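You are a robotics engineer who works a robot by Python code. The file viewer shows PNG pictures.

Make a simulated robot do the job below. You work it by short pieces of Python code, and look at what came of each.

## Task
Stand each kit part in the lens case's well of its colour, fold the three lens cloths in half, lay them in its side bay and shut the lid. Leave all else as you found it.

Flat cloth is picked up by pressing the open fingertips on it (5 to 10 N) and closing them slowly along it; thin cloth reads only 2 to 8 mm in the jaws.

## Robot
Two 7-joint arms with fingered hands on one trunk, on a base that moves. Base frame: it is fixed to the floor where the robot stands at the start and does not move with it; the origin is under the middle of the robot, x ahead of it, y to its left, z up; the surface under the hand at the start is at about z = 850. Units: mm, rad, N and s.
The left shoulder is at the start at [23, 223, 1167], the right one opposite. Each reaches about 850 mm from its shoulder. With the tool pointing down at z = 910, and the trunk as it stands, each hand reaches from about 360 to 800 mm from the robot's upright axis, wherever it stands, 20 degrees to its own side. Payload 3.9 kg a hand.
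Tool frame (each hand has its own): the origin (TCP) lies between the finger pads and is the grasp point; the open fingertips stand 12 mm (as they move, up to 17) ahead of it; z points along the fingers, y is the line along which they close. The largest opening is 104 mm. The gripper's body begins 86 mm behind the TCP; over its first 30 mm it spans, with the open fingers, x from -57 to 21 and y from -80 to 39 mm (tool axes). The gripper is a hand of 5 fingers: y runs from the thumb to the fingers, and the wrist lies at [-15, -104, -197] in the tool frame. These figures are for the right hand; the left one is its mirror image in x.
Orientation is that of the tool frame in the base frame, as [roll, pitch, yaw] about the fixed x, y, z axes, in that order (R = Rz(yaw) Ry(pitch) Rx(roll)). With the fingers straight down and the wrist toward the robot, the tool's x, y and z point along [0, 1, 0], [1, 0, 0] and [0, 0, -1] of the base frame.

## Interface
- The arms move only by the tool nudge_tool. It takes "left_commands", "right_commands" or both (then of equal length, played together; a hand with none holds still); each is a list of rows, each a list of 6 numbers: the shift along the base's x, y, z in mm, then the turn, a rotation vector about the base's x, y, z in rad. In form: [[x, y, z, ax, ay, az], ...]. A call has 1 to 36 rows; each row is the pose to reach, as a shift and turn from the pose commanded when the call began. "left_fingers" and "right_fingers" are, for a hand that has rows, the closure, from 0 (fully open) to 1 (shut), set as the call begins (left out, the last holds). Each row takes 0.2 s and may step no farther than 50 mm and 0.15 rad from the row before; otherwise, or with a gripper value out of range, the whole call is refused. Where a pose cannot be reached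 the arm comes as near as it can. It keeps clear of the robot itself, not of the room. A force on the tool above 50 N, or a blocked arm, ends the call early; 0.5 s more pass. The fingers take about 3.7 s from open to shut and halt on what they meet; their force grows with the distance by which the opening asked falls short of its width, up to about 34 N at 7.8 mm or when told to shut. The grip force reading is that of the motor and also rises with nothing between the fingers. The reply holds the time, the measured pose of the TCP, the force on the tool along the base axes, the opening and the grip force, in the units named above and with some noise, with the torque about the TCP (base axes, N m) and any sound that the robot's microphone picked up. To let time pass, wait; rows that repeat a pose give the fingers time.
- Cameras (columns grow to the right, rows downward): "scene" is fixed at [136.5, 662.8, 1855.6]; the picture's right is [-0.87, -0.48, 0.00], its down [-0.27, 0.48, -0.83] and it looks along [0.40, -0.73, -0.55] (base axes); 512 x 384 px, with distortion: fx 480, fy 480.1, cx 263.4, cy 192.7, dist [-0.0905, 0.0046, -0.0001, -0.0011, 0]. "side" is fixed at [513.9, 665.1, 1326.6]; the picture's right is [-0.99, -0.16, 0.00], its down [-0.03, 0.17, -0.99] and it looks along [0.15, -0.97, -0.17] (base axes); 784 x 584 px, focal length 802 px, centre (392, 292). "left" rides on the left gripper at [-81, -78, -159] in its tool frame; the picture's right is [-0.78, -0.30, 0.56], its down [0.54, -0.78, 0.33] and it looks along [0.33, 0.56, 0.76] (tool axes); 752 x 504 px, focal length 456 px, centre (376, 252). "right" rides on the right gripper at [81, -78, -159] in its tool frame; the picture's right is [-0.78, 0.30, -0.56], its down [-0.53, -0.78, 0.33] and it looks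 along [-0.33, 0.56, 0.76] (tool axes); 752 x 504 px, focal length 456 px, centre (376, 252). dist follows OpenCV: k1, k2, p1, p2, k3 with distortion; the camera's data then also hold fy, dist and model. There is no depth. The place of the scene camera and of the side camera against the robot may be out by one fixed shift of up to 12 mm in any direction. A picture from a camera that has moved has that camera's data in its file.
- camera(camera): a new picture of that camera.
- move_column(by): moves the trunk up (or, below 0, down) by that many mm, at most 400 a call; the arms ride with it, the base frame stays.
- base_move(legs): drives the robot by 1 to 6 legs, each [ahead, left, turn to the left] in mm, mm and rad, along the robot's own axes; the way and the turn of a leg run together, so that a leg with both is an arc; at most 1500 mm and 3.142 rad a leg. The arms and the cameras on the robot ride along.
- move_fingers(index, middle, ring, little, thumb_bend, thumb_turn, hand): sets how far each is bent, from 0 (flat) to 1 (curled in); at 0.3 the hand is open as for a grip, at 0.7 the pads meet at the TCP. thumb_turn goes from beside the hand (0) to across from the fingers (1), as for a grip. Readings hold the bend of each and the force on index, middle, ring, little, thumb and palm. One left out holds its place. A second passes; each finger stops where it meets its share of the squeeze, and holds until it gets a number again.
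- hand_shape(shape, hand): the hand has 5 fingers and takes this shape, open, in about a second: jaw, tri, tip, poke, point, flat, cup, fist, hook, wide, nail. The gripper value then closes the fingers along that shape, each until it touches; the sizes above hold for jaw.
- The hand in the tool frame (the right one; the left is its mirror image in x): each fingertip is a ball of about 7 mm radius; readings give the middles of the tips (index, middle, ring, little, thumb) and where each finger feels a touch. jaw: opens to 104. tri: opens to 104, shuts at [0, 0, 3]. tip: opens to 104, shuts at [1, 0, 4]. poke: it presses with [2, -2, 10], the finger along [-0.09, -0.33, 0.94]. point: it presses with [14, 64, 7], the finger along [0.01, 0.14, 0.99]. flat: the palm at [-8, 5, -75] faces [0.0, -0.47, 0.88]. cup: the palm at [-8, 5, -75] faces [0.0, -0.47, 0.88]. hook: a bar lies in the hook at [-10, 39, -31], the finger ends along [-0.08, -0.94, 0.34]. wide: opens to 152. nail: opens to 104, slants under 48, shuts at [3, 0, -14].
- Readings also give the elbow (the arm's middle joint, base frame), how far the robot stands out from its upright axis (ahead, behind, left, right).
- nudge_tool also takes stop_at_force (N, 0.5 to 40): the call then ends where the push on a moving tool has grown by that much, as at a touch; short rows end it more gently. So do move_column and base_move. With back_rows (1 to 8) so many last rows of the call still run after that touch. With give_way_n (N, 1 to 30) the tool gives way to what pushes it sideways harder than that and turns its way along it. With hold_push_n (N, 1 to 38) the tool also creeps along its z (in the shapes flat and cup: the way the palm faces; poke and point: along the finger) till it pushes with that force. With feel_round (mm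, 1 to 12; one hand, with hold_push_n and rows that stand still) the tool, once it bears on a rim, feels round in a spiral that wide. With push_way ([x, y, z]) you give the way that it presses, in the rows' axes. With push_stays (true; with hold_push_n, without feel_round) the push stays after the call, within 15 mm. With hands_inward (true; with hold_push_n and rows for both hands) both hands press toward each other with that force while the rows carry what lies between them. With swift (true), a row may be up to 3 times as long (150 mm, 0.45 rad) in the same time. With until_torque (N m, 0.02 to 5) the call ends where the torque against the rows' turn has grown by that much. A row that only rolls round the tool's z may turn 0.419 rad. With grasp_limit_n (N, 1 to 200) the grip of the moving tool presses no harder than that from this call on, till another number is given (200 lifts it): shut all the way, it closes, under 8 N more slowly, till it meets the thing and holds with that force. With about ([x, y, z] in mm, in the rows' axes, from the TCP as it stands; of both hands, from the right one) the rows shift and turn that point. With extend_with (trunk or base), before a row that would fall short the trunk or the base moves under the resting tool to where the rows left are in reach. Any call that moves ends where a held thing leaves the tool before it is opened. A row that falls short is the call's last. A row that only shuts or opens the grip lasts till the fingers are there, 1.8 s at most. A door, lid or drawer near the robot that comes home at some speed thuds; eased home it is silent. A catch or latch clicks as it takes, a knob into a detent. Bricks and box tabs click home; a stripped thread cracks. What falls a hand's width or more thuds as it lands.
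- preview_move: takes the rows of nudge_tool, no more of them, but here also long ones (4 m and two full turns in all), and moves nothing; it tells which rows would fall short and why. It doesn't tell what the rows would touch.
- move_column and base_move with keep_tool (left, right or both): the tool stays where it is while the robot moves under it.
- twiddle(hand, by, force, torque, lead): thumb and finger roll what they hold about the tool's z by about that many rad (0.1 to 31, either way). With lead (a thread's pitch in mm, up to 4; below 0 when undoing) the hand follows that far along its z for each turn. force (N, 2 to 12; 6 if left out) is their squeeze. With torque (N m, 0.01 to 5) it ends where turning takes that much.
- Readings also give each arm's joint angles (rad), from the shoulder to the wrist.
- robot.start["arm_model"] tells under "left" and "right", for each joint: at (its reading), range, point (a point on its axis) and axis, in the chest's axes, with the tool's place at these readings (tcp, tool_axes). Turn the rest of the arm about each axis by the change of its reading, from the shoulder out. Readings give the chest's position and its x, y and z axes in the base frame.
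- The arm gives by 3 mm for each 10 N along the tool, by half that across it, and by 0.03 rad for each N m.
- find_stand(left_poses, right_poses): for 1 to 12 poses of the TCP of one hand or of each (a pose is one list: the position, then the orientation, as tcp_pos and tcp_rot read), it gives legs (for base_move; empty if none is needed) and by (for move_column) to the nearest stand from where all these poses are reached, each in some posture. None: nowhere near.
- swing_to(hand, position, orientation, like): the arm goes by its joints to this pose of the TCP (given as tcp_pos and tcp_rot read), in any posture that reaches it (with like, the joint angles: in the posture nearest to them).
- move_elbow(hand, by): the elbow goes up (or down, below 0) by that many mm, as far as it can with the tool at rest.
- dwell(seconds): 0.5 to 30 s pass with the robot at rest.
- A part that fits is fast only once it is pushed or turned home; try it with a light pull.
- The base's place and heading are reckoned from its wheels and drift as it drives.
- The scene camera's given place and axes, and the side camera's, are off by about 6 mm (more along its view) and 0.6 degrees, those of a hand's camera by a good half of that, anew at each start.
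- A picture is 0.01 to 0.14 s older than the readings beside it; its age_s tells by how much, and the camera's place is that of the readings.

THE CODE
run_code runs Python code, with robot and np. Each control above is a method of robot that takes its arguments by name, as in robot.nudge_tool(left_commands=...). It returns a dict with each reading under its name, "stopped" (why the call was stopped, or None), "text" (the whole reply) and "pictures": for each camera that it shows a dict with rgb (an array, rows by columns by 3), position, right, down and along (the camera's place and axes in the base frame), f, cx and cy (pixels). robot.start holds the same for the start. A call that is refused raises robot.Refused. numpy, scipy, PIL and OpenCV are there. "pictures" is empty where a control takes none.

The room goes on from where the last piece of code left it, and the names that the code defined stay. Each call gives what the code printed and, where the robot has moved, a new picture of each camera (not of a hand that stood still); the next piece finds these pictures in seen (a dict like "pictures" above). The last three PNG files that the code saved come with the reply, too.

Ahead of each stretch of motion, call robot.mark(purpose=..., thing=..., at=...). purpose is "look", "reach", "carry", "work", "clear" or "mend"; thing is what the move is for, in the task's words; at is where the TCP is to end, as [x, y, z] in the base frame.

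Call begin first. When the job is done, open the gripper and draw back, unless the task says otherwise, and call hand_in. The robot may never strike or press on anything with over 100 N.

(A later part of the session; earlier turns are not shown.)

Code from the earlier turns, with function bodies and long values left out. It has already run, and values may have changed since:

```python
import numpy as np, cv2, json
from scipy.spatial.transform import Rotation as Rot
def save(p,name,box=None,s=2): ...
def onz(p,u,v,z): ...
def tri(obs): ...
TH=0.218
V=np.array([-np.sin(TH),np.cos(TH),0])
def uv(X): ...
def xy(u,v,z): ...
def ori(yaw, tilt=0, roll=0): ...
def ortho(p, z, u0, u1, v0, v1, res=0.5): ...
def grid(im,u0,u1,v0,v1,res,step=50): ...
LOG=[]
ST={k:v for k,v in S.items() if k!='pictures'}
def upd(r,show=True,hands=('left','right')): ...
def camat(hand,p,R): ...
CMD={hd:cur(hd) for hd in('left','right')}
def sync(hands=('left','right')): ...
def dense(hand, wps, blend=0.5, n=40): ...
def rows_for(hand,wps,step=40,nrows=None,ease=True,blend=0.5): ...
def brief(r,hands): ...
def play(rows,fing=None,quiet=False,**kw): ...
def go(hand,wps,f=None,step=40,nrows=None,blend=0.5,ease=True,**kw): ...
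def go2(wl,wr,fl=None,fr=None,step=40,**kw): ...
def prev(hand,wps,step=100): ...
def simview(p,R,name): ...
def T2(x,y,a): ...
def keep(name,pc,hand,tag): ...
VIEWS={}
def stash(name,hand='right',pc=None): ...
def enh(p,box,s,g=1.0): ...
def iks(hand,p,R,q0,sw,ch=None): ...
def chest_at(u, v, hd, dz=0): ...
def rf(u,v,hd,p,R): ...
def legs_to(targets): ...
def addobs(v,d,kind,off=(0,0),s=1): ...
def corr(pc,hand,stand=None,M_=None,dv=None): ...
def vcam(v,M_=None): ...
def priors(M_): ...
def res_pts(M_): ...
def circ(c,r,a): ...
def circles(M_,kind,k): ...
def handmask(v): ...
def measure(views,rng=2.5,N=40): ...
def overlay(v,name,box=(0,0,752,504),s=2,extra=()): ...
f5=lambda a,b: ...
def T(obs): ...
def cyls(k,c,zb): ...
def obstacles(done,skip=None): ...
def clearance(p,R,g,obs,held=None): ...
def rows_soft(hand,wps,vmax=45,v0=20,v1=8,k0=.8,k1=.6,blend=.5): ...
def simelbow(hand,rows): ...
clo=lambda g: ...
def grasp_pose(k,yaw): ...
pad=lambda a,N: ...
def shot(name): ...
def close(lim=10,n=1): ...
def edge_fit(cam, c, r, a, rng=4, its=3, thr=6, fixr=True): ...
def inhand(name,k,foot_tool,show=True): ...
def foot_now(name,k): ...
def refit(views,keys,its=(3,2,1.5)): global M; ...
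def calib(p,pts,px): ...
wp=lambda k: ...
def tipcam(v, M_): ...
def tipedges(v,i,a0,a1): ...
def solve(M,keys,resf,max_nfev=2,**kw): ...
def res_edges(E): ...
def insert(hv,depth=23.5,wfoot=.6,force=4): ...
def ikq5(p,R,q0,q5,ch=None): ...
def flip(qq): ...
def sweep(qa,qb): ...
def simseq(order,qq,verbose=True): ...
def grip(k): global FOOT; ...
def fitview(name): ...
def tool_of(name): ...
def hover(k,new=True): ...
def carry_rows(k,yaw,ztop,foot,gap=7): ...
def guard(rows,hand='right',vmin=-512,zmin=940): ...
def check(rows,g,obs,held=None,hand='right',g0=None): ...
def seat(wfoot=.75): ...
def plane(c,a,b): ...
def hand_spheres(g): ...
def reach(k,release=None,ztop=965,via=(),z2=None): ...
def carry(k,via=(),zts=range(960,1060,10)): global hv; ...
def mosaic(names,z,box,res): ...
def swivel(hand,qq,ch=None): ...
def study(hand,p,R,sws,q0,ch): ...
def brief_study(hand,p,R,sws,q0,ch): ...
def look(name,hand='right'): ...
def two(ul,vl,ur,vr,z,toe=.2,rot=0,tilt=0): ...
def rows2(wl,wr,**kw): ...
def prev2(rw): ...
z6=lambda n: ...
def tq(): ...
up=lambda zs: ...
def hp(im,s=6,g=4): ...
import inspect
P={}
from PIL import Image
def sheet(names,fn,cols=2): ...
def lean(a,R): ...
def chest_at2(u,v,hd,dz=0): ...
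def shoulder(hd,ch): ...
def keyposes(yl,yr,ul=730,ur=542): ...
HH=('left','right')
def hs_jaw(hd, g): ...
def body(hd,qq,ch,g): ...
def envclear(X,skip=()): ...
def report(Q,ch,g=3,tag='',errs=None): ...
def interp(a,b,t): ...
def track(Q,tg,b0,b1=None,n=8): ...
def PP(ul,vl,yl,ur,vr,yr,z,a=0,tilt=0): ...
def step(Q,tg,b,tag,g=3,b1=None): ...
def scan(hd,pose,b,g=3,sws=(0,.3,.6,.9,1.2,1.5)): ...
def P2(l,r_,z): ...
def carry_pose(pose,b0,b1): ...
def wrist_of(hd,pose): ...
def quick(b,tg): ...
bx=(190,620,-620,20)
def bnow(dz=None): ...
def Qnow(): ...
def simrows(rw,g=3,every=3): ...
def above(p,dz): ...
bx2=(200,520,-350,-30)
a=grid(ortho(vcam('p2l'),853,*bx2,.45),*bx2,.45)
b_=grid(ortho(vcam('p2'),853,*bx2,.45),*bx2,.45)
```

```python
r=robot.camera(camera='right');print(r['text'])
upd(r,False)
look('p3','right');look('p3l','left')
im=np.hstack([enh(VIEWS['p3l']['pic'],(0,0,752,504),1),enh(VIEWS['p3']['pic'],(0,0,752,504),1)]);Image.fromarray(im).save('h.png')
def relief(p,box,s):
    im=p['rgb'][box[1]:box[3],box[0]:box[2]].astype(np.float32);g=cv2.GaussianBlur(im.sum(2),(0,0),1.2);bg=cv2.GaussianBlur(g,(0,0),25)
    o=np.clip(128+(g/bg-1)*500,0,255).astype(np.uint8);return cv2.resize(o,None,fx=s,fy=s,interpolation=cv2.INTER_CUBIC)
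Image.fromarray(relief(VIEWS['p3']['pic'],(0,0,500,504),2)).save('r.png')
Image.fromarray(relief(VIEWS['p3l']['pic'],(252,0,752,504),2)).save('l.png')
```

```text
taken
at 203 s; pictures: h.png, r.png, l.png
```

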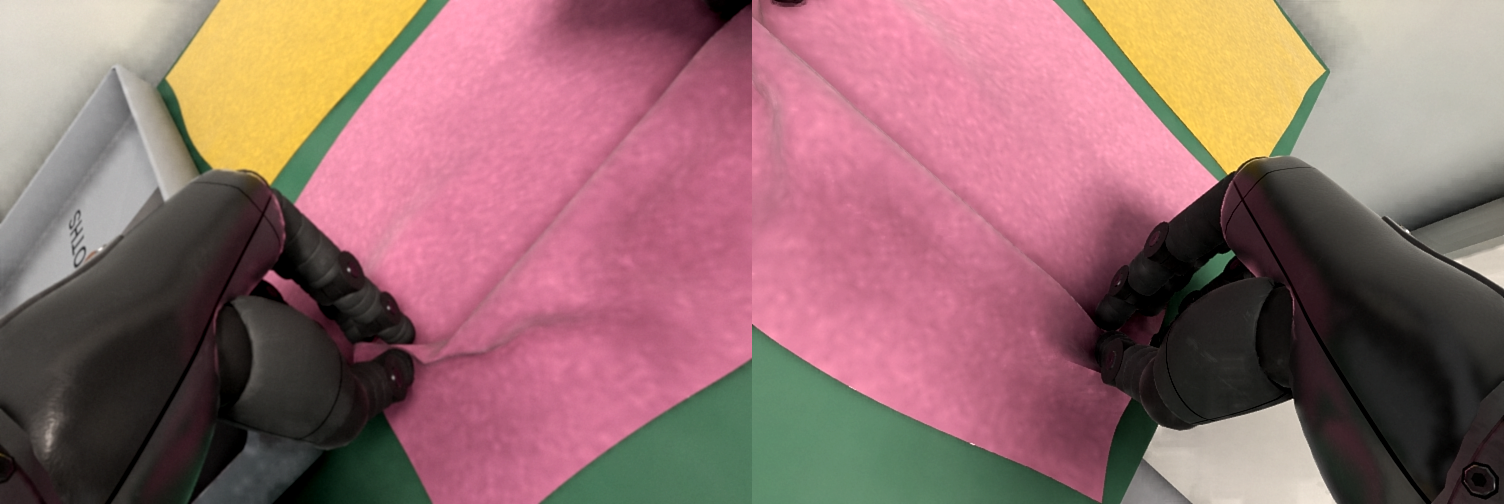

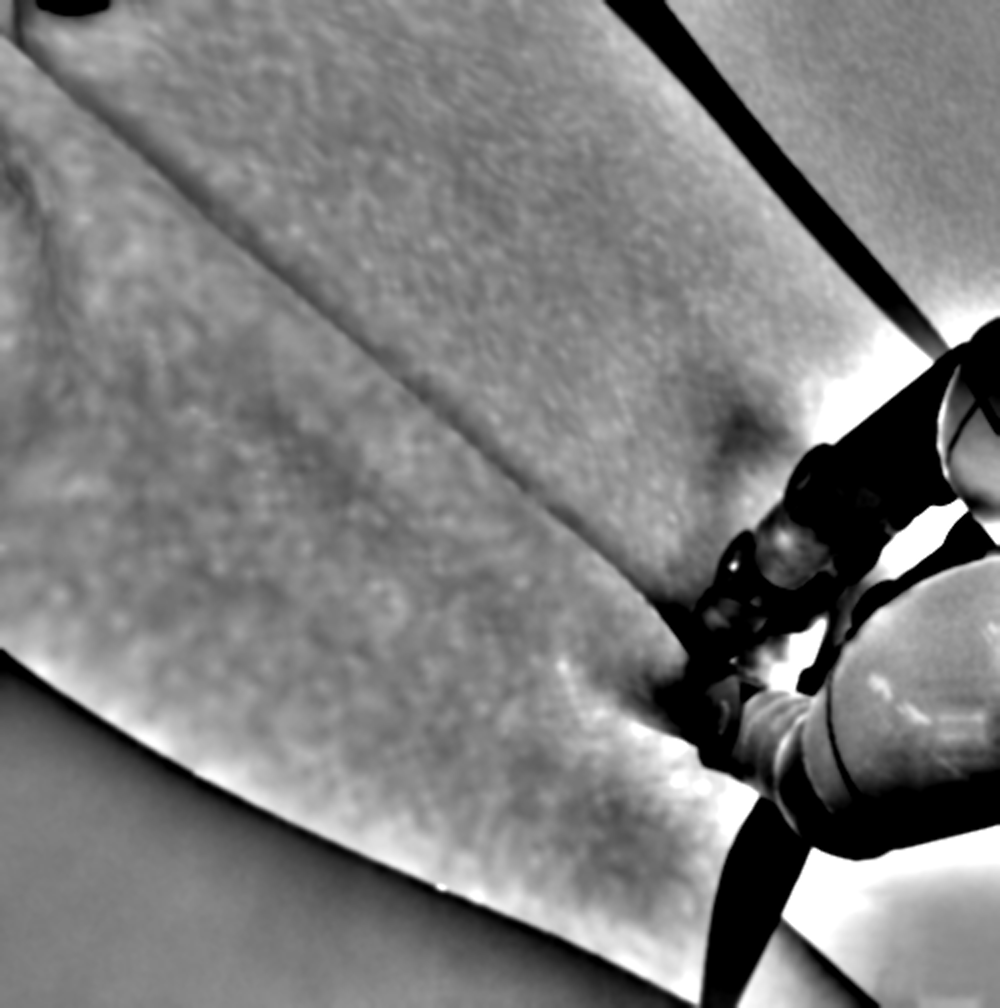

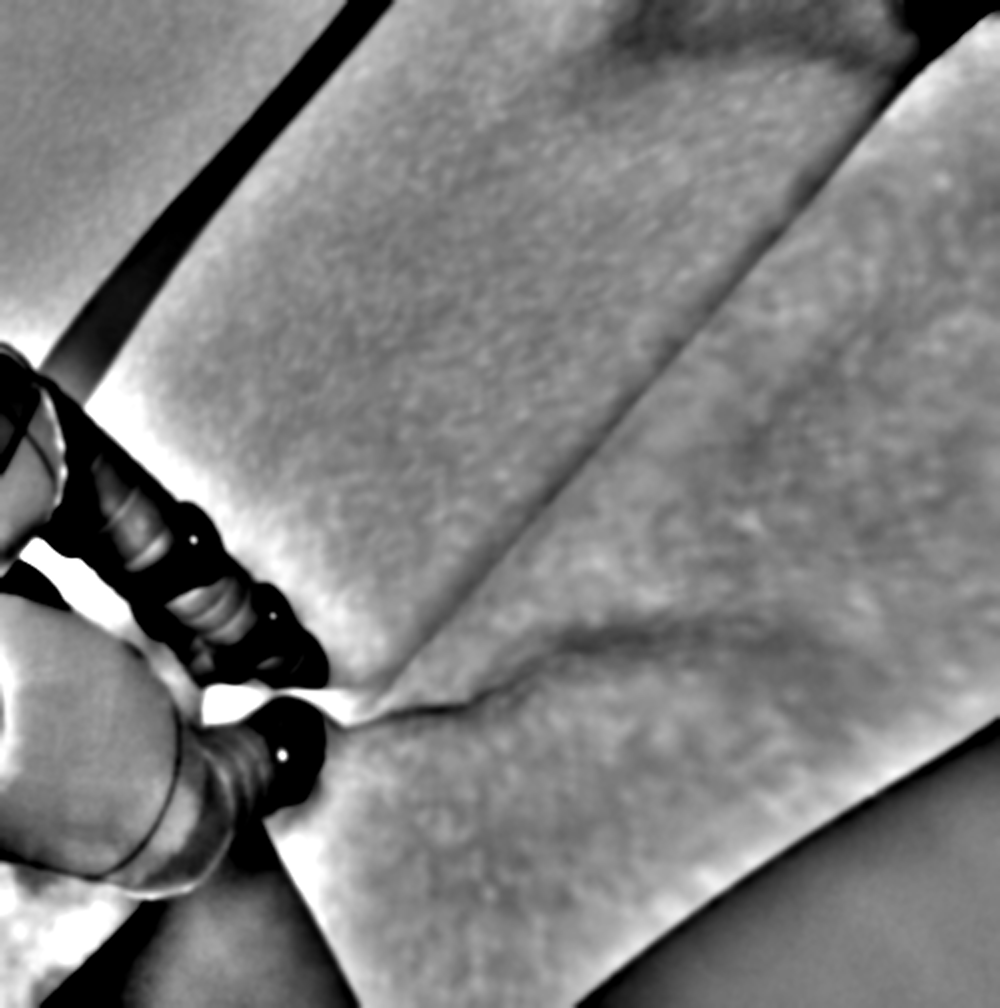

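```python
seenk=set()
rows_=[]
for L in LOG:
    for hd in HH:
        if hd+'_fingertips' not in L: continue
        ft=np.array(L[hd+'_fingertips']);k=(hd,L[hd+'_shape'],round(L[hd+'_finger_gap']))
        F=np.linalg.norm(L[hd+'_contact_force'])
        if L[hd+'_shape']=='jaw' or (k not in seenk and L[hd+'_grasp_force']<1):
            if L[hd+'_shape']=='jaw' and L['clock']<165 and k in seenk: continue
            seenk.add(k);print(round(L['clock'],1),k,'F%.1f'%F,'gf',L[hd+'_grasp_force'],'idx',ft[0],'mid',ft[1],'th',ft[4],'z',round(L[hd+'_tcp_pos'][2],1),L.get(hd+'_mean force',''),L[hd+'_bend'])
```

```text
3.0 ('left', 'jaw', 104) F0.3 gf 0.1 idx [-6.2 57.9  3.5] mid [12.  59.5  3.7] th [  0.6 -59.5   2.1] z 1252.8  [0.3, 0.3, 0.3, 0.3, 0.3, 0.97]
3.0 ('right', 'jaw', 104) F0.5 gf 0.0 idx [ 6.4 58.4  2.6] mid [-11.1  59.8   3.6] th [ -0.6 -58.5   1.5] z 1194.7  [0.3, 0.3, 0.3, 0.3, 0.3, 0.97]
7.8 ('right', 'tri', 102) F0.1 gf 0.1 idx [ 8.7 58.3  3.1] mid [-9.2 59.   3.7] th [ -0.6 -58.5   1.5] z 1194.9  [0.31, 0.3, 0.93, 0.93, 0.3, 0.97]
11.9 ('right', 'tri', 61) F0.5 gf 0.0 idx [ 9.2 38.3  3.2] mid [-8.2 37.2  4. ] th [  0.2 -37.9   2.6] z 1191.0  [0.46, 0.47, 0.95, 0.96, 0.47, 1.0]
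33.4 ('right', 'tri', 50) F0.2 gf 0.0 idx [ 8.4 31.8  3.4] mid [-8.4 32.6  3.9] th [ -0.8 -33.3   3.3] z 887.0  [0.51, 0.5, 0.95, 0.96, 0.51, 1.0]
42.3 ('right', 'tri', 54) F0.2 gf 0.1 idx [ 9.1 33.5  3.7] mid [-8.9 34.8  4.2] th [ -0.1 -35.4   2.9] z 999.4  [0.49, 0.49, 0.95, 0.96, 0.49, 1.0]
66.2 ('right', 'tri', 45) F0.4 gf 0.0 idx [ 9.6 29.4  4.2] mid [-7.7 29.3  3.1] th [  0.6 -30.1   2.9] z 888.6  [0.53, 0.53, 0.95, 0.96, 0.53, 1.0]
79.0 ('right', 'tri', 39) F0.2 gf 0.1 idx [ 9.4 26.9  4.5] mid [-7.4 27.6  3.2] th [  0.2 -28.1   2.7] z 889.8  [0.54, 0.55, 0.95, 0.97, 0.55, 1.0]
92.1 ('right', 'tri', 44) F0.2 gf 0.0 idx [ 9.  28.8  3.7] mid [-9.1 29.   4.1] th [ -0.5 -30.7   2.8] z 895.1  [0.53, 0.53, 0.95, 0.96, 0.53, 1.0]
104.2 ('right', 'tri', 47) F0.3 gf 0.1 idx [ 9.3 31.   3.8] mid [-9.2 30.5  4.2] th [ -0.9 -33.4   3.7] z 904.0  [0.52, 0.52, 0.95, 0.96, 0.53, 1.0]
114.2 ('right', 'tri', 43) F0.2 gf 0.1 idx [ 9.3 27.2  3.5] mid [-7.7 28.2  3.8] th [  0.2 -29.3   3.1] z 895.3  [0.54, 0.54, 0.95, 0.96, 0.53, 1.0]
123.5 ('right', 'tri', 34) F0.1 gf 0.1 idx [ 8.5 23.3  4. ] mid [-9.3 22.9  2.5] th [  0.  -23.8   2. ] z 917.3  [0.58, 0.58, 0.95, 0.96, 0.57, 1.0]
146.6 ('right', 'tri', 52) F0.2 gf 0.0 idx [ 9.6 33.5  4.5] mid [-8.3 33.4  4.1] th [  0.2 -34.1   2.8] z 914.4  [0.5, 0.5, 0.95, 0.97, 0.5, 1.0]
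162.9 ('left', 'tri', 102) F0.5 gf 0.0 idx [-8.9 57.9  3.1] mid [ 9.2 58.8  4.1] th [  0.6 -59.5   2.1] z 1080.7  [0.31, 0.3, 0.92, 0.92, 0.3, 0.97]
166.1 ('left', 'tri', 59) F0.4 gf 0.0 idx [-9.2 37.5  3.9] mid [ 8.5 37.2  3.8] th [ -0.1 -38.3   2.6] z 869.9  [0.47, 0.47, 0.95, 0.96, 0.47, 1.0]
167.8 ('left', 'tri', 60) F7.5 gf 0.1 idx [-9.2 37.5  3.9] mid [ 9.6 36.3  3.5] th [ -0.1 -38.3   2.6] z 862.2 [-0.47, 0.35, 4.37] [0.47, 0.48, 0.95, 0.96, 0.47, 1.0]
167.8 ('right', 'tri', 59) F5.5 gf 0.1 idx [ 8.9 36.8  4. ] mid [-8.7 36.7  3.4] th [  0.  -37.8   2.6] z 861.7 [0.36, -0.16, 3.87] [0.47, 0.47, 0.95, 0.96, 0.49, 1.0]
173.3 ('right', 'tri', 3) F0.5 gf 0.0 idx [ 9.1 -1.5  3.1] mid [-11.    3.4   3.3] th [-1.2 -3.2 -2.3] z 888.3  [0.71, 0.71, 0.99, 1.0, 0.66, 1.0]
174.2 ('right', 'jaw', 96) F0.5 gf 0.0 idx [ 7.3 51.9  5. ] mid [-11.4  57.2   4.8] th [  0.  -56.2   1.6] z 888.2  [0.34, 0.32, 0.36, 0.42, 0.35, 0.99]
175.2 ('left', 'jaw', 92) F0.2 gf 0.0 idx [-10.2  55.1   4.4] mid [13.3 57.8  4.8] th [  3.6 -56.4   1.5] z 887.8  [0.33, 0.31, 0.37, 0.45, 0.38, 0.99]
175.2 ('right', 'jaw', 103) F0.4 gf 0.1 idx [ 6.  58.2  3.1] mid [-11.8  58.4   4.8] th [ -0.1 -59.7   2.6] z 888.2  [0.3, 0.3, 0.3, 0.3, 0.3, 0.97]
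176.4 ('left', 'jaw', 100) F0.2 gf 0.0 idx [-7.3 59.6  3.4] mid [ 9.7 58.5  4.7] th [ -0.3 -58.7   0.9] z 863.0  [0.3, 0.3, 0.3, 0.3, 0.07, 0.97]
176.4 ('right', 'jaw', 103) F0.5 gf 0.1 idx [ 6.  58.2  3.1] mid [-11.8  58.4   4.8] th [ -0.1 -59.7   2.6] z 862.7  [0.3, 0.3, 0.3, 0.3, 0.3, 0.97]
178.2 ('left', 'jaw', 100) F8.6 gf 0.0 idx [-7.3 59.6  3.4] mid [ 9.7 58.5  4.7] th [  0.3 -61.3   0.5] z 860.6 [-1.49, -0.04, 6.85] [0.3, 0.3, 0.3, 0.3, 0.03, 0.97]
178.2 ('right', 'jaw', 98) F8.2 gf 0.1 idx [ 6.  58.2  3.1] mid [-11.8  58.4   4.8] th [ -0.5 -59.8   0.9] z 860.8 [-0.02, -0.46, 7.15] [0.3, 0.3, 0.3, 0.3, 0.34, 0.98]
180.4 ('left', 'jaw', 50) F5.2 gf 0.1 idx [-6.2 39.5  3.2] mid [11.4 32.   3.8] th [ -0.4 -30.    2. ] z 862.4 [-2.34, -0.82, 8.45] [0.45, 0.5, 0.5, 0.5, 0.53, 1.0]
180.4 ('right', 'jaw', 22) F3.6 gf 15.3 idx [ 6.  10.9  2.2] mid [-11.1  16.7   1.9] th [ 0.5 -5.4 -1.9] z 860.9 [-3.11, -0.66, 9.74] [0.69, 0.63, 0.65, 0.65, 0.64, 1.0]
185.1 ('left', 'jaw', 96) F4.8 gf 0.1 idx [-5.5 58.1  3.6] mid [11.3 56.3  4.3] th [ -0.7 -59.1   0.5] z 861.1 [0.31, -0.48, 6.33] [0.3, 0.31, 0.3, 0.33, 0.35, 0.98]
185.1 ('right', 'jaw', 95) F4.9 gf 0.0 idx [ 5.6 58.8  2.4] mid [-11.3  57.5   4.2] th [ -0.1 -57.1   1.1] z 860.8 [1.31, 0.67, 5.71] [0.3, 0.3, 0.3, 0.31, 0.37, 0.97]
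187.5 ('left', 'jaw', 99) F0.5 gf 0.0 idx [-5.5 58.1  3.6] mid [11.5 59.3  4.1] th [ -0.1 -59.6   1.4] z 972.7  [0.3, 0.3, 0.3, 0.33, 0.34, 0.97]
187.5 ('right', 'jaw', 104) F0.4 gf 0.1 idx [ 5.6 58.8  2.4] mid [-10.7  59.2   4.8] th [  0.  -59.7   2. ] z 970.6  [0.3, 0.3, 0.3, 0.31, 0.3, 0.97]
192.6 ('left', 'jaw', 99) F0.2 gf 0.1 idx [-5.5 58.1  3.6] mid [11.5 59.3  4.1] th [ -0.1 -59.6   1.4] z 1039.8  [0.3, 0.3, 0.3, 0.32, 0.34, 0.97]
192.6 ('right', 'jaw', 104) F0.6 gf 0.0 idx [ 5.6 58.8  2.4] mid [-10.7  59.2   4.8] th [  0.  -59.7   2. ] z 970.5  [0.3, 0.3, 0.3, 0.31, 0.3, 0.97]
195.1 ('left', 'jaw', 99) F0.9 gf 0.0 idx [-5.5 58.1  3.6] mid [11.5 59.3  4.1] th [ -0.1 -59.6   1.4] z 1039.8  [0.3, 0.3, 0.3, 0.32, 0.34, 0.97]
195.1 ('right', 'jaw', 104) F0.5 gf 0.0 idx [ 5.6 58.8  2.4] mid [-10.7  59.2   4.8] th [  0.  -59.7   2. ] z 970.3  [0.3, 0.3, 0.3, 0.31, 0.3, 0.97]
197.4 ('left', 'jaw', 99) F0.4 gf 0.1 idx [-5.5 58.1  3.6] mid [11.5 59.3  4.1] th [ -0.1 -59.6   1.4] z 867.8  [0.3, 0.3, 0.3, 0.32, 0.34, 0.97]
197.4 ('right', 'jaw', 104) F0.5 gf 0.0 idx [ 5.6 58.8  2.4] mid [-10.7  59.2   4.8] th [  0.  -59.7   2. ] z 868.0  [0.3, 0.3, 0.3, 0.31, 0.3, 0.97]
199.1 ('left', 'jaw', 98) F9.7 gf 0.0 idx [-5.5 58.1  3.6] mid [11.5 59.3  4.1] th [  0.3 -60.2   1.1] z 860.3 [-0.76, 0.76, 5.42] [0.3, 0.3, 0.3, 0.32, 0.34, 0.97]
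199.1 ('right', 'jaw', 104) F9.6 gf 0.1 idx [ 5.6 58.8  2.4] mid [-10.7  59.2   4.8] th [  0.3 -59.9   0.6] z 860.1 [0.0, 0.63, 5.56] [0.3, 0.3, 0.3, 0.31, 0.33, 0.97]
201.6 ('left', 'jaw', 19) F3.5 gf 30.2 idx [-1.4  8.3  2.1] mid [11.  15.5  0.8] th [ 0.7 -4.9 -1.7] z 862.7 [-0.44, 8.73, 13.64] [0.7, 0.65, 0.63, 0.64, 0.64, 1.0]
201.6 ('right', 'jaw', 30) F2.5 gf 32.6 idx [ 5.8 12.6  3.2] mid [-12.1  28.1   3. ] th [  1.8 -14.    1.1] z 861.2 [-0.87, 3.53, 8.05] [0.67, 0.54, 0.58, 0.58, 0.61, 1.0]
at 203 s; pictures: none, as the robot has not moved
```

```python
sync()
def shiftrows(d,n,tail=1,lead=0):
    t=np.r_[np.zeros(lead),np.arange(1,n+1)/n,np.ones(tail)];return np.c_[t[:,None]*np.array(d)[None],np.zeros((len(t),3))]
robot.mark(purpose='mend',thing='pink lens cloth (flatten the off-centre ridge)',at=xy(458,-160,862).tolist())
r=play({'left':shiftrows(V*26,10),'right':shiftrows(V*32,10)},{'left':clo(82),'right':clo(86)},hold_push_n=7);tq()
print(ST['left_fingertips'],ST['right_fingertips'])
def maps(n,bx2=(200,520,-350,-30),res=.45,z=853):
    look(n,'right');look(n+'l','left')
    a=grid(ortho(vcam(n+'l'),z,*bx2,res),*bx2,res);b_=grid(ortho(vcam(n),z,*bx2,res),*bx2,res)
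    Image.fromarray(np.hstack([a,b_])).save('m1.png')
maps('p4')
```

```text
[205.5] left uv[ 460.  -164.4  862.5] err[ 2.2  0.7 -0.2] 0.005 F[1.5, -3.6, 6.4] gap 69.9 gf 0.9 ff[0.1, 0.1, 0.1, 0.0, 1.7, 0.0] elbow[ 348.  195. 1054.] q[0.983, 0.379, -0.777, 0.974, 1.276, -1.169, -0.834]
[205.5] right uv[ 270.3 -150.8  862.1] err[-0.1  0.4  0.9] 0.006 F[-0.9, -1.4, 5.9] gap 56.1 gf 0.8 ff[0.0, 0.1, 0.0, 0.0, 0.0, 0.0] elbow[ -32. -200. 1014.] q[0.895, 0.04, -1.267, 1.55, 0.194, -1.916, 1.696]
    left_touch: [-, -, -, -, [-0.1, -43.8, 11.8]] | left joints allow a turn about the tool's z of: [0.524, -2.443] | right joints allow a turn about the tool's z of: [0.175, -4.189] | stops so far: 4
left torque in tool [0.25 0.1  0.07] F [ 1.7  3.5 -6.4]
right torque in tool [ 0.13 -0.12 -0.04] F [-1.5  0.9 -5.9]
[[-5.2, 41.0, 3.6], [10.6, 43.9, 4.5], [26.2, 37.6, -0.3], [41.9, 38.3, -12.9], [3.3, -39.6, 3.6]] [[5.7, 32.8, 4.0], [-10.6, 38.2, 4.0], [-27.3, 30.5, 0.0], [-42.2, 31.6, -12.3], [-2.7, -36.5, 3.3]]
at 206 s; pictures: scene, right, left, side, m1.png
```

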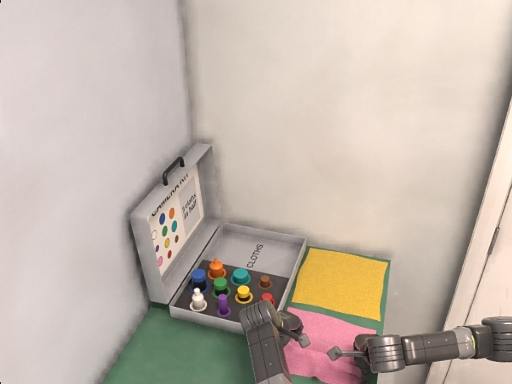

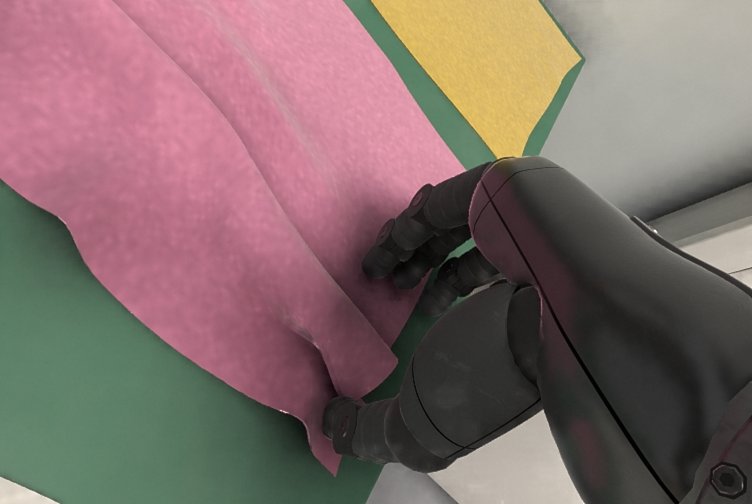

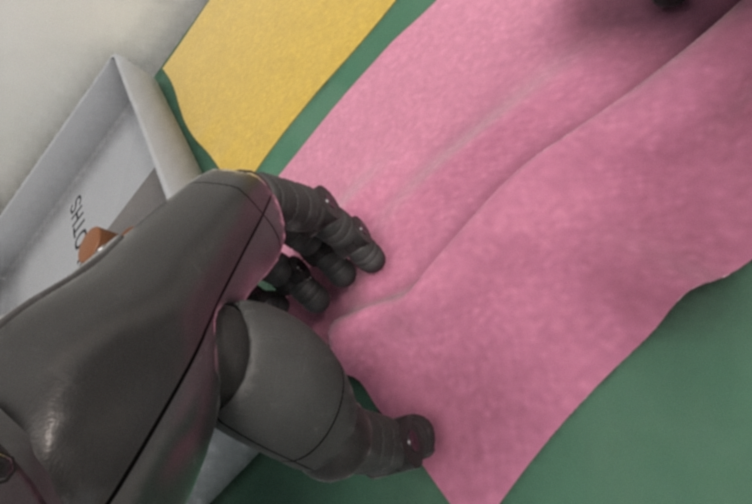

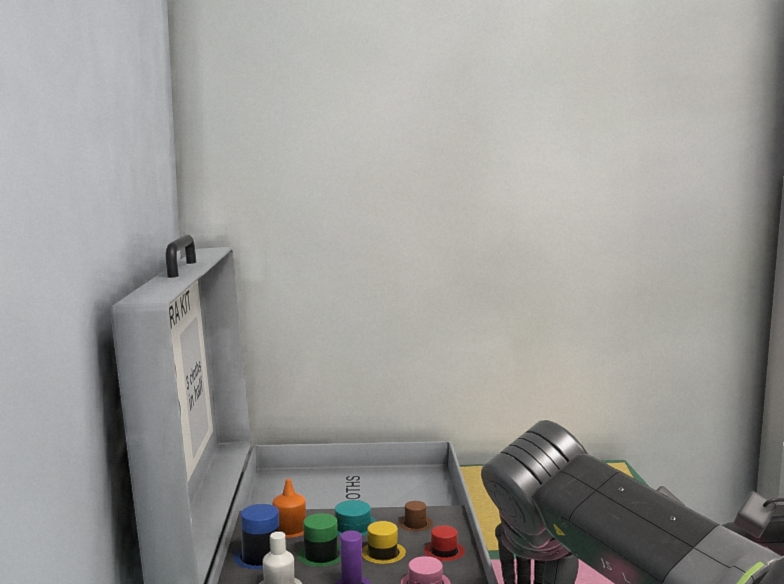

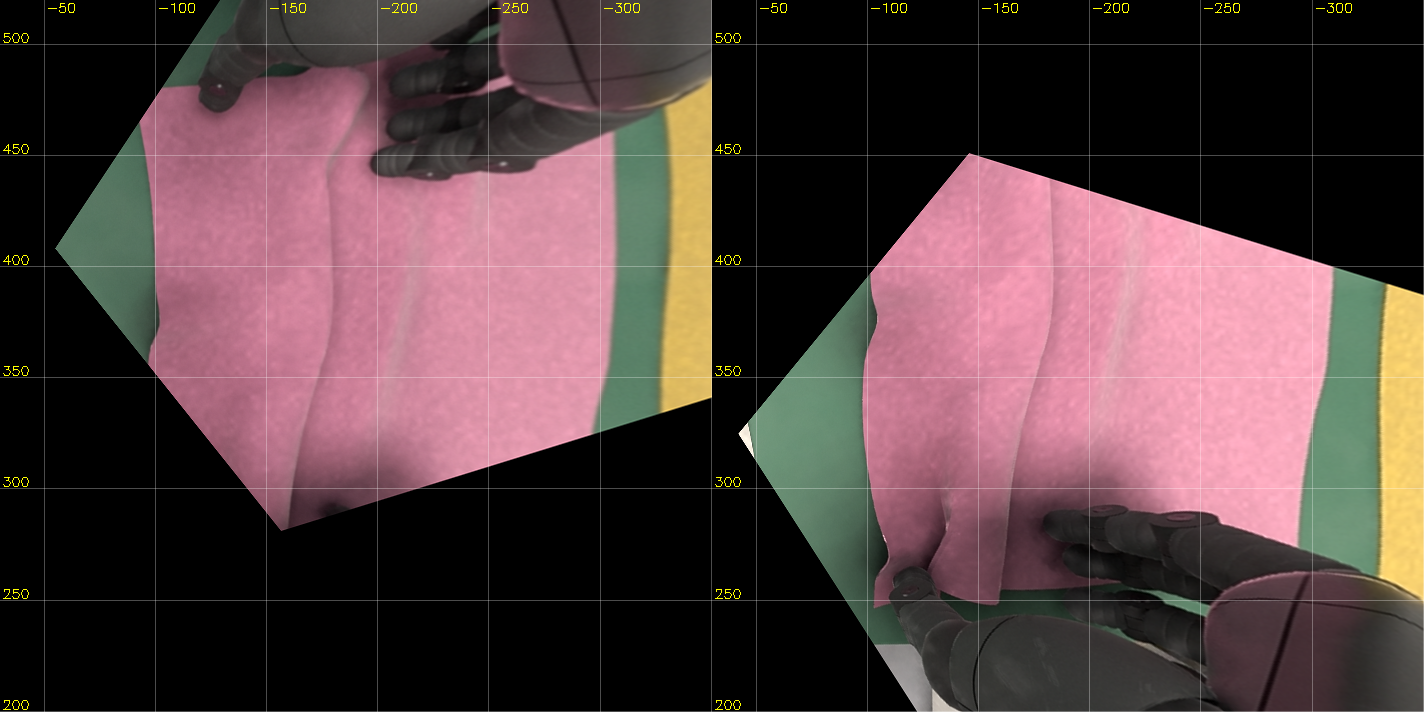

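```python
s1=robot.camera(camera='side')['pictures']['side'];c1=robot.camera(camera='scene')['pictures']['scene']
def diffim(a,b,box,s):
    g=lambda p:cv2.resize(cv2.cvtColor(np.ascontiguousarray(p['rgb'][box[1]:box[3],box[0]:box[2]]),cv2.COLOR_RGB2GRAY),None,fx=s,fy=s,interpolation=cv2.INTER_CUBIC)
    A,B_=g(a),g(b);return np.dstack([A,B_,B_])
Image.fromarray(diffim(P['side'],s1,(90,220,560,584),2.5)).save('d1.png')
Image.fromarray(diffim(P['scene'],c1,(120,130,400,384),4)).save('d2.png')
for n in ('p1l','p2l','p3l','p4l'):
    print(n,uv(VIEWS[n]['pose'][0]).round(1))
for n,px in (('p0l',(346,121)),('p1l',(120,71)),('p3l',(114,66)),('p4l',(113,56))): print(n,uv(onz(vcam(n),*px,897)).round(1))
print(LOG[-2]['text'] if 'taken' in LOG[-1]['text'] else LOG[-1]['text'])
```

```text
p1l [ 456.5 -190.   860.3]
p2l [ 457.7 -190.6  862.7]
p3l [ 457.7 -190.6  862.7]
p4l [ 460.  -164.4  862.5]
p0l [ 506.4 -562.8  897. ]
p1l [ 509.1 -561.6  897. ]
p3l [ 507.6 -558.7  897. ]
p4l [ 507.1 -555.7  897. ]
clock: 205.5
left_tcp_pos: [484.7, -61.0, 862.5]
left_tcp_rot: [3.138, -0.007, -0.056]
left_contact_force: [1.5, -3.6, 6.4]
left_wrist_torque: [0.24, -0.11, -0.07]
left_finger_gap: 69.9
left_grasp_force: 0.9
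left_shape: jaw
left_bend: [0.44, 0.42, 0.47, 0.48, 0.42, 1.0]
left_finger forces: [0.1, 0.1, 0.1, 0.0, 1.7, 0.0]
left_fingertips: [[-5.2, 41.0, 3.6], [10.6, 43.9, 4.5], [26.2, 37.6, -0.3], [41.9, 38.3, -12.9], [3.3, -39.6, 3.6]]
left_touch: [-, -, -, -, [-0.1, -43.8, 11.8]]
left_joint angles: [0.983, 0.379, -0.777, 0.974, 1.276, -1.169, -0.834]
left_elbow: [298.0, 266.0, 1054.0]
right_tcp_pos: [296.5, -88.8, 862.1]
right_tcp_rot: [3.129, 0.003, 0.48]
right_contact_force: [-0.9, -1.4, 5.9]
right_wrist_torque: [0.06, 0.17, 0.04]
right_finger_gap: 56.1
right_grasp_force: 0.8
right_shape: jaw
right_bend: [0.5, 0.46, 0.53, 0.53, 0.49, 1.0]
right_finger forces: [0.0, 0.1, 0.0, 0.0, 0.0, 0.0]
right_fingertips: [[5.7, 32.8, 4.0], [-10.6, 38.2, 4.0], [-27.3, 30.5, 0.0], [-42.2, 31.6, -12.3], [-2.7, -36.5, 3.3]]
right_joint angles: [0.895, 0.04, -1.267, 1.55, 0.194, -1.916, 1.696]
right_elbow: [12.0, -202.0, 1014.0]
left joints allow a turn about the tool's z of: [0.524, -2.443]
right joints allow a turn about the tool's z of: [0.175, -4.189]
trunk travel left (down, up): [-332.0, 60.0]
robot x, y, heading: [-111.5, 127.6, -0.535]
stands out: [670.0, 350.0, 410.0, 280.0]
chest position: [-130.8, 136.0, 1217.5]
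chest axes: [[0.8596, -0.5108, -0.0154], [0.5108, 0.8597, -0.0002], [0.0133, -0.0077, 0.9999]]
stops so far: 4
at 206 s; pictures: d1.png, d2.png
```

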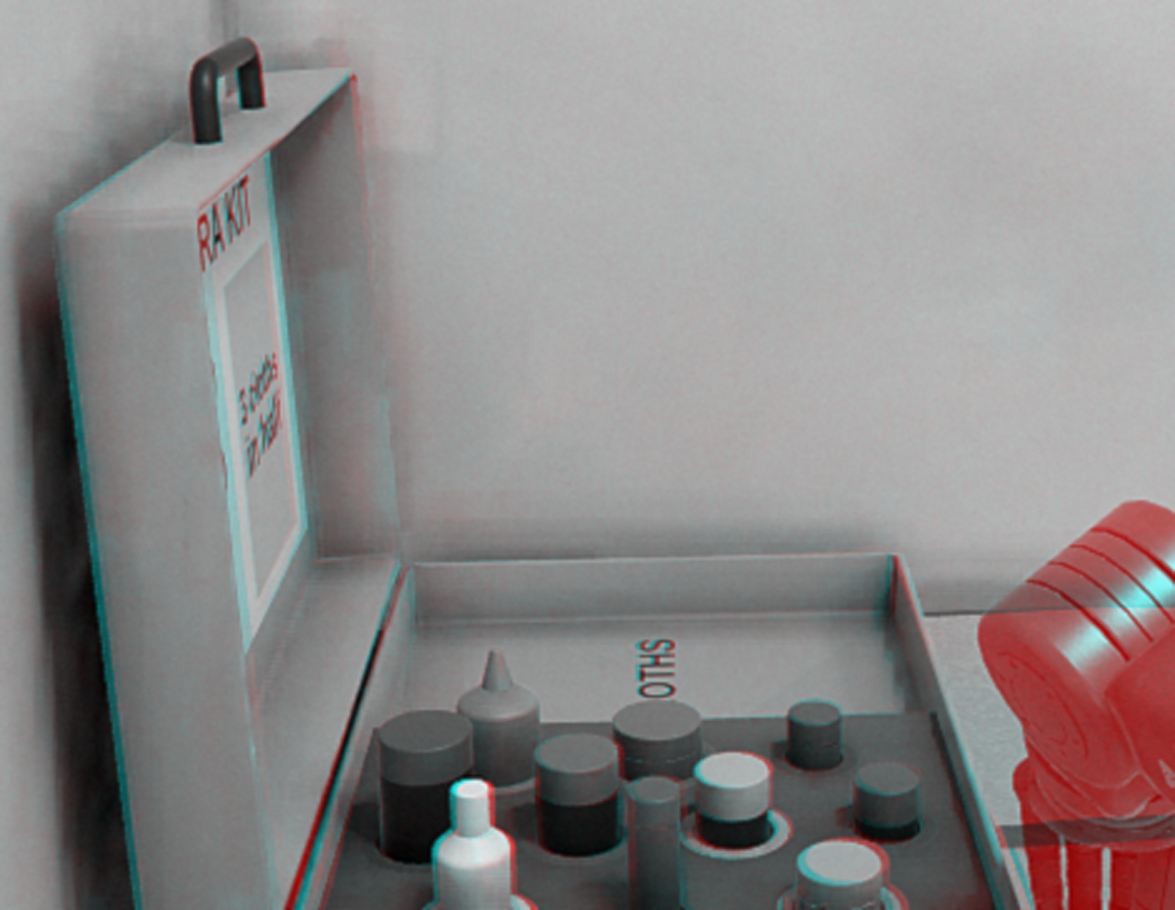

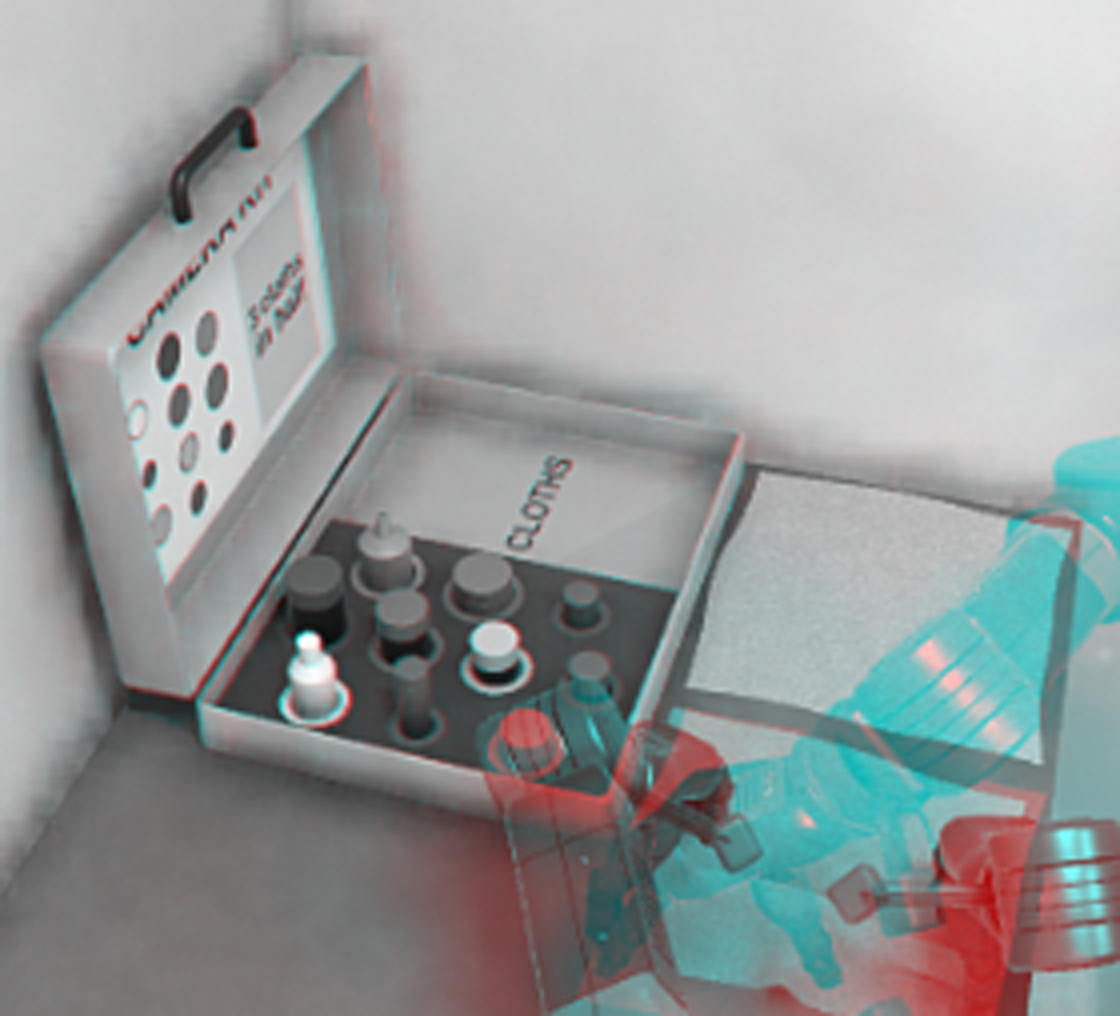

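```python
sync()
pl=(xy(448,-152,864),ori(TH-1.92,.008))
p0,Rc=CMD['left']
def row_to(hd,pose):
    p0,Rc=CMD[hd];return np.r_[pose[0]-p0,Rot.from_matrix(pose[1]@Rc.T).as_rotvec()]
e=row_to('left',pl)
rl=np.array([[0,0,7,0,0,0],np.r_[e[:2]*.5,9,e[3:]*.5],np.r_[e[:2],8,e[3:]],np.r_[e[:2],4,e[3:]]])
print(robot.preview_move(left_commands=rl.tolist())['text'])
robot.mark(purpose='reach',thing='pink lens cloth (left edge)',at=pl[0].tolist())
r=play({'left':rl},{'left':clo(84)})
robot.mark(purpose='work',thing='pink lens cloth (pinch its edge)',at=pl[0].tolist())
r=play({'left':z6(5),'right':z6(5)},hold_push_n=7);tq()
maps('p5')
```

```text
every row is in reach
left fingertips at the last pose, as now bent (base frame): [[458.0, -87.0, 859.0], [475.0, -92.0, 859.0], [491.0, -88.0, 863.0], [506.0, -92.0, 875.0], [477.0, -10.0, 858.0]]
[206.9] left uv[ 447.4 -149.4  862.4] err[-1.2  2.4 -4.1] 0.009 F[-0.9, -0.3, 0.1] gap 82.5 gf 0.1 ff[0.1, 0.0, 0.0, 0.0, 0.1, 0.1] elbow[ 350.  209. 1048.] q[0.951, 0.414, -0.768, 1.045, 1.307, -1.215, -0.867]
    left joints allow a turn about the tool's z of: [0.524, -2.618] | stops so far: 4
[208.2] left uv[ 446.9 -150.1  862. ] err[-1.5  1.6 -4.5] 0.009 F[-0.7, 1.9, 7.0] gap 81.3 gf 0.0 ff[0.1, 0.0, 0.0, 0.0, 0.1, 0.0] elbow[ 349.  210. 1047.] q[0.946, 0.412, -0.763, 1.044, 1.311, -1.206, -0.88]
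[208.2] right uv[ 270.  -149.7  862. ] err[-0.5  1.  -0.1] 0.003 F[-0.1, -1.7, 7.9] gap 53.1 gf 0.9 ff[0.0, 0.0, 0.1, 0.1, 0.0, 0.0] elbow[ -32. -200. 1013.] q[0.895, 0.042, -1.267, 1.55, 0.19, -1.915, 1.696]
    left_mean force: [-0.92, 1.05, 5.84] | right_mean force: [-0.42, -1.36, 6.54] | left joints allow a turn about the tool's z of: [0.524, -2.618] | right joints allow a turn about the tool's z of: [0.175, -4.014] | stops so far: 4
left torque in tool [-0.2   0.08  0.05] F [-0.9 -1.7 -7. ]
right torque in tool [ 0.1  -0.14 -0.06] F [-0.9  1.6 -7.9]
at 208 s; pictures: scene, left, side, m1.png
```

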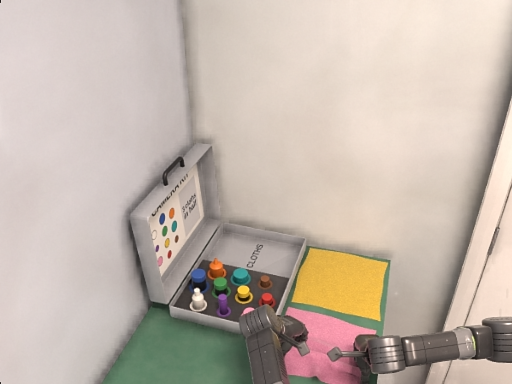

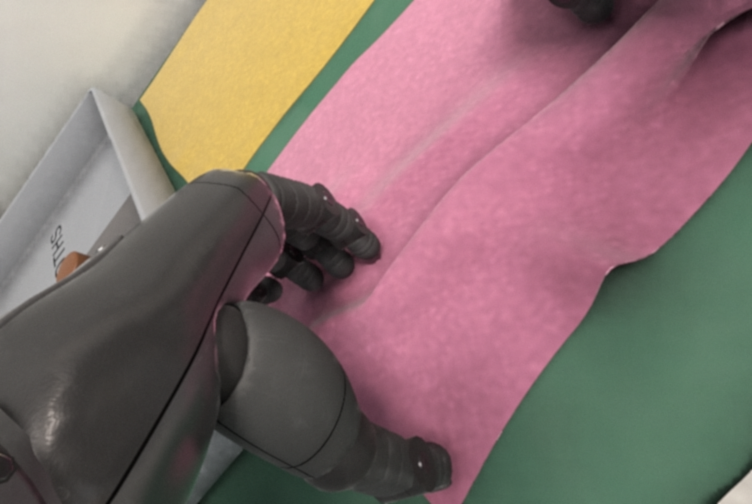

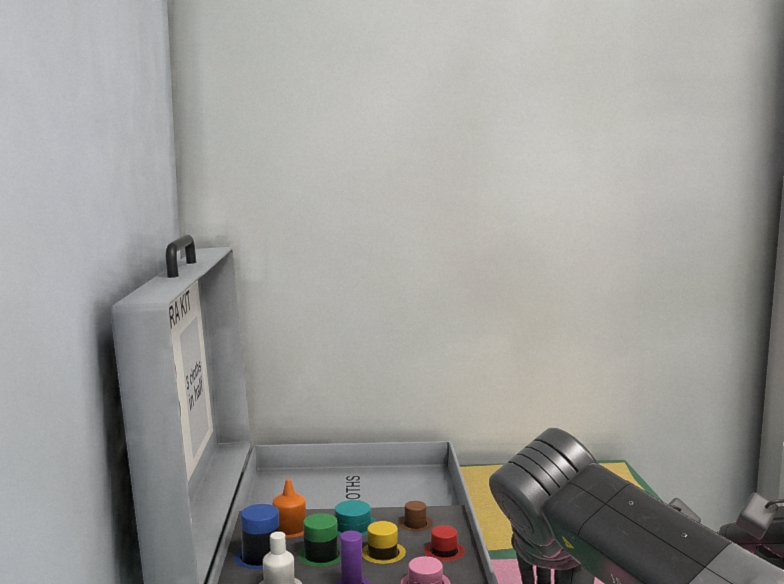

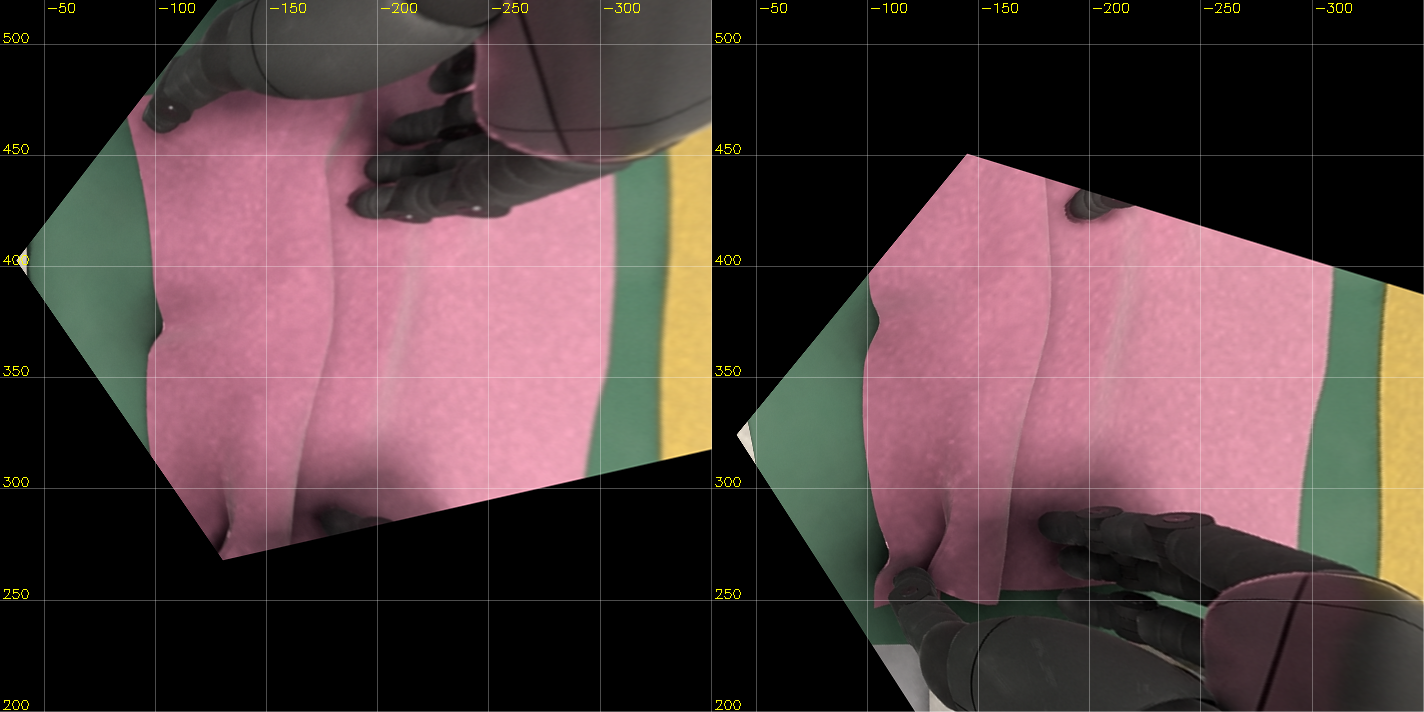

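```python
r=play({'left':z6(12),'right':z6(12)},{'left':1,'right':1},hold_push_n=7);tq()
print(ST['left_fingertips'],ST['right_fingertips'])
maps('p6')
Image.fromarray(np.hstack([enh(VIEWS['p6l']['pic'],(250,220,500,430),3),enh(VIEWS['p6']['pic'],(250,220,500,430),3)])).save('z.png')
```

```text
[214.2] left uv[ 445.7 -151.4  863. ] err[-0.9 -1.5  1. ] 0.005 F[-1.4, -0.6, 7.3] gap 0.0 gf 34.0 ff[0.0, 0.0, 0.1, 0.0, 0.0, 0.0] elbow[ 348.  209. 1047.] q[0.948, 0.408, -0.761, 1.038, 1.312, -1.21, -0.876]
[214.2] right uv[ 270.1 -150.6  862.9] err[ 0.3 -0.8  0.9] 0.008 F[0.0, -0.9, 8.0] gap 5.7 gf 33.7 ff[0.0, 0.3, 0.0, 0.0, 0.0, 0.1] elbow[ -31. -199. 1013.] q[0.895, 0.038, -1.269, 1.546, 0.183, -1.92, 1.696]
    left_mean force: [-1.63, -1.37, 7.35] | right_mean force: [1.14, -0.63, 7.15] | left joints allow a turn about the tool's z of: [0.524, -2.618] | right joints allow a turn about the tool's z of: [0.175, -4.189] | stops so far: 4
left torque in tool [-0.06 -0.09  0.03] F [-1.3  0.9 -7.3]
right torque in tool [-0.17 -0.18  0.07] F [-0.5  1.  -8. ]
[[-6.0, 12.8, 5.3], [10.3, -8.2, -0.5], [27.9, -0.7, 0.8], [42.1, 1.5, -12.7], [-6.9, 1.0, -2.0]] [[6.5, 10.9, 4.3], [-11.7, 15.5, 5.1], [-28.6, 3.6, -0.3], [-42.0, 5.9, -12.1], [-2.2, 2.5, -1.7]]
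at 214 s; pictures: scene, right, left, side, m1.png, z.png
```

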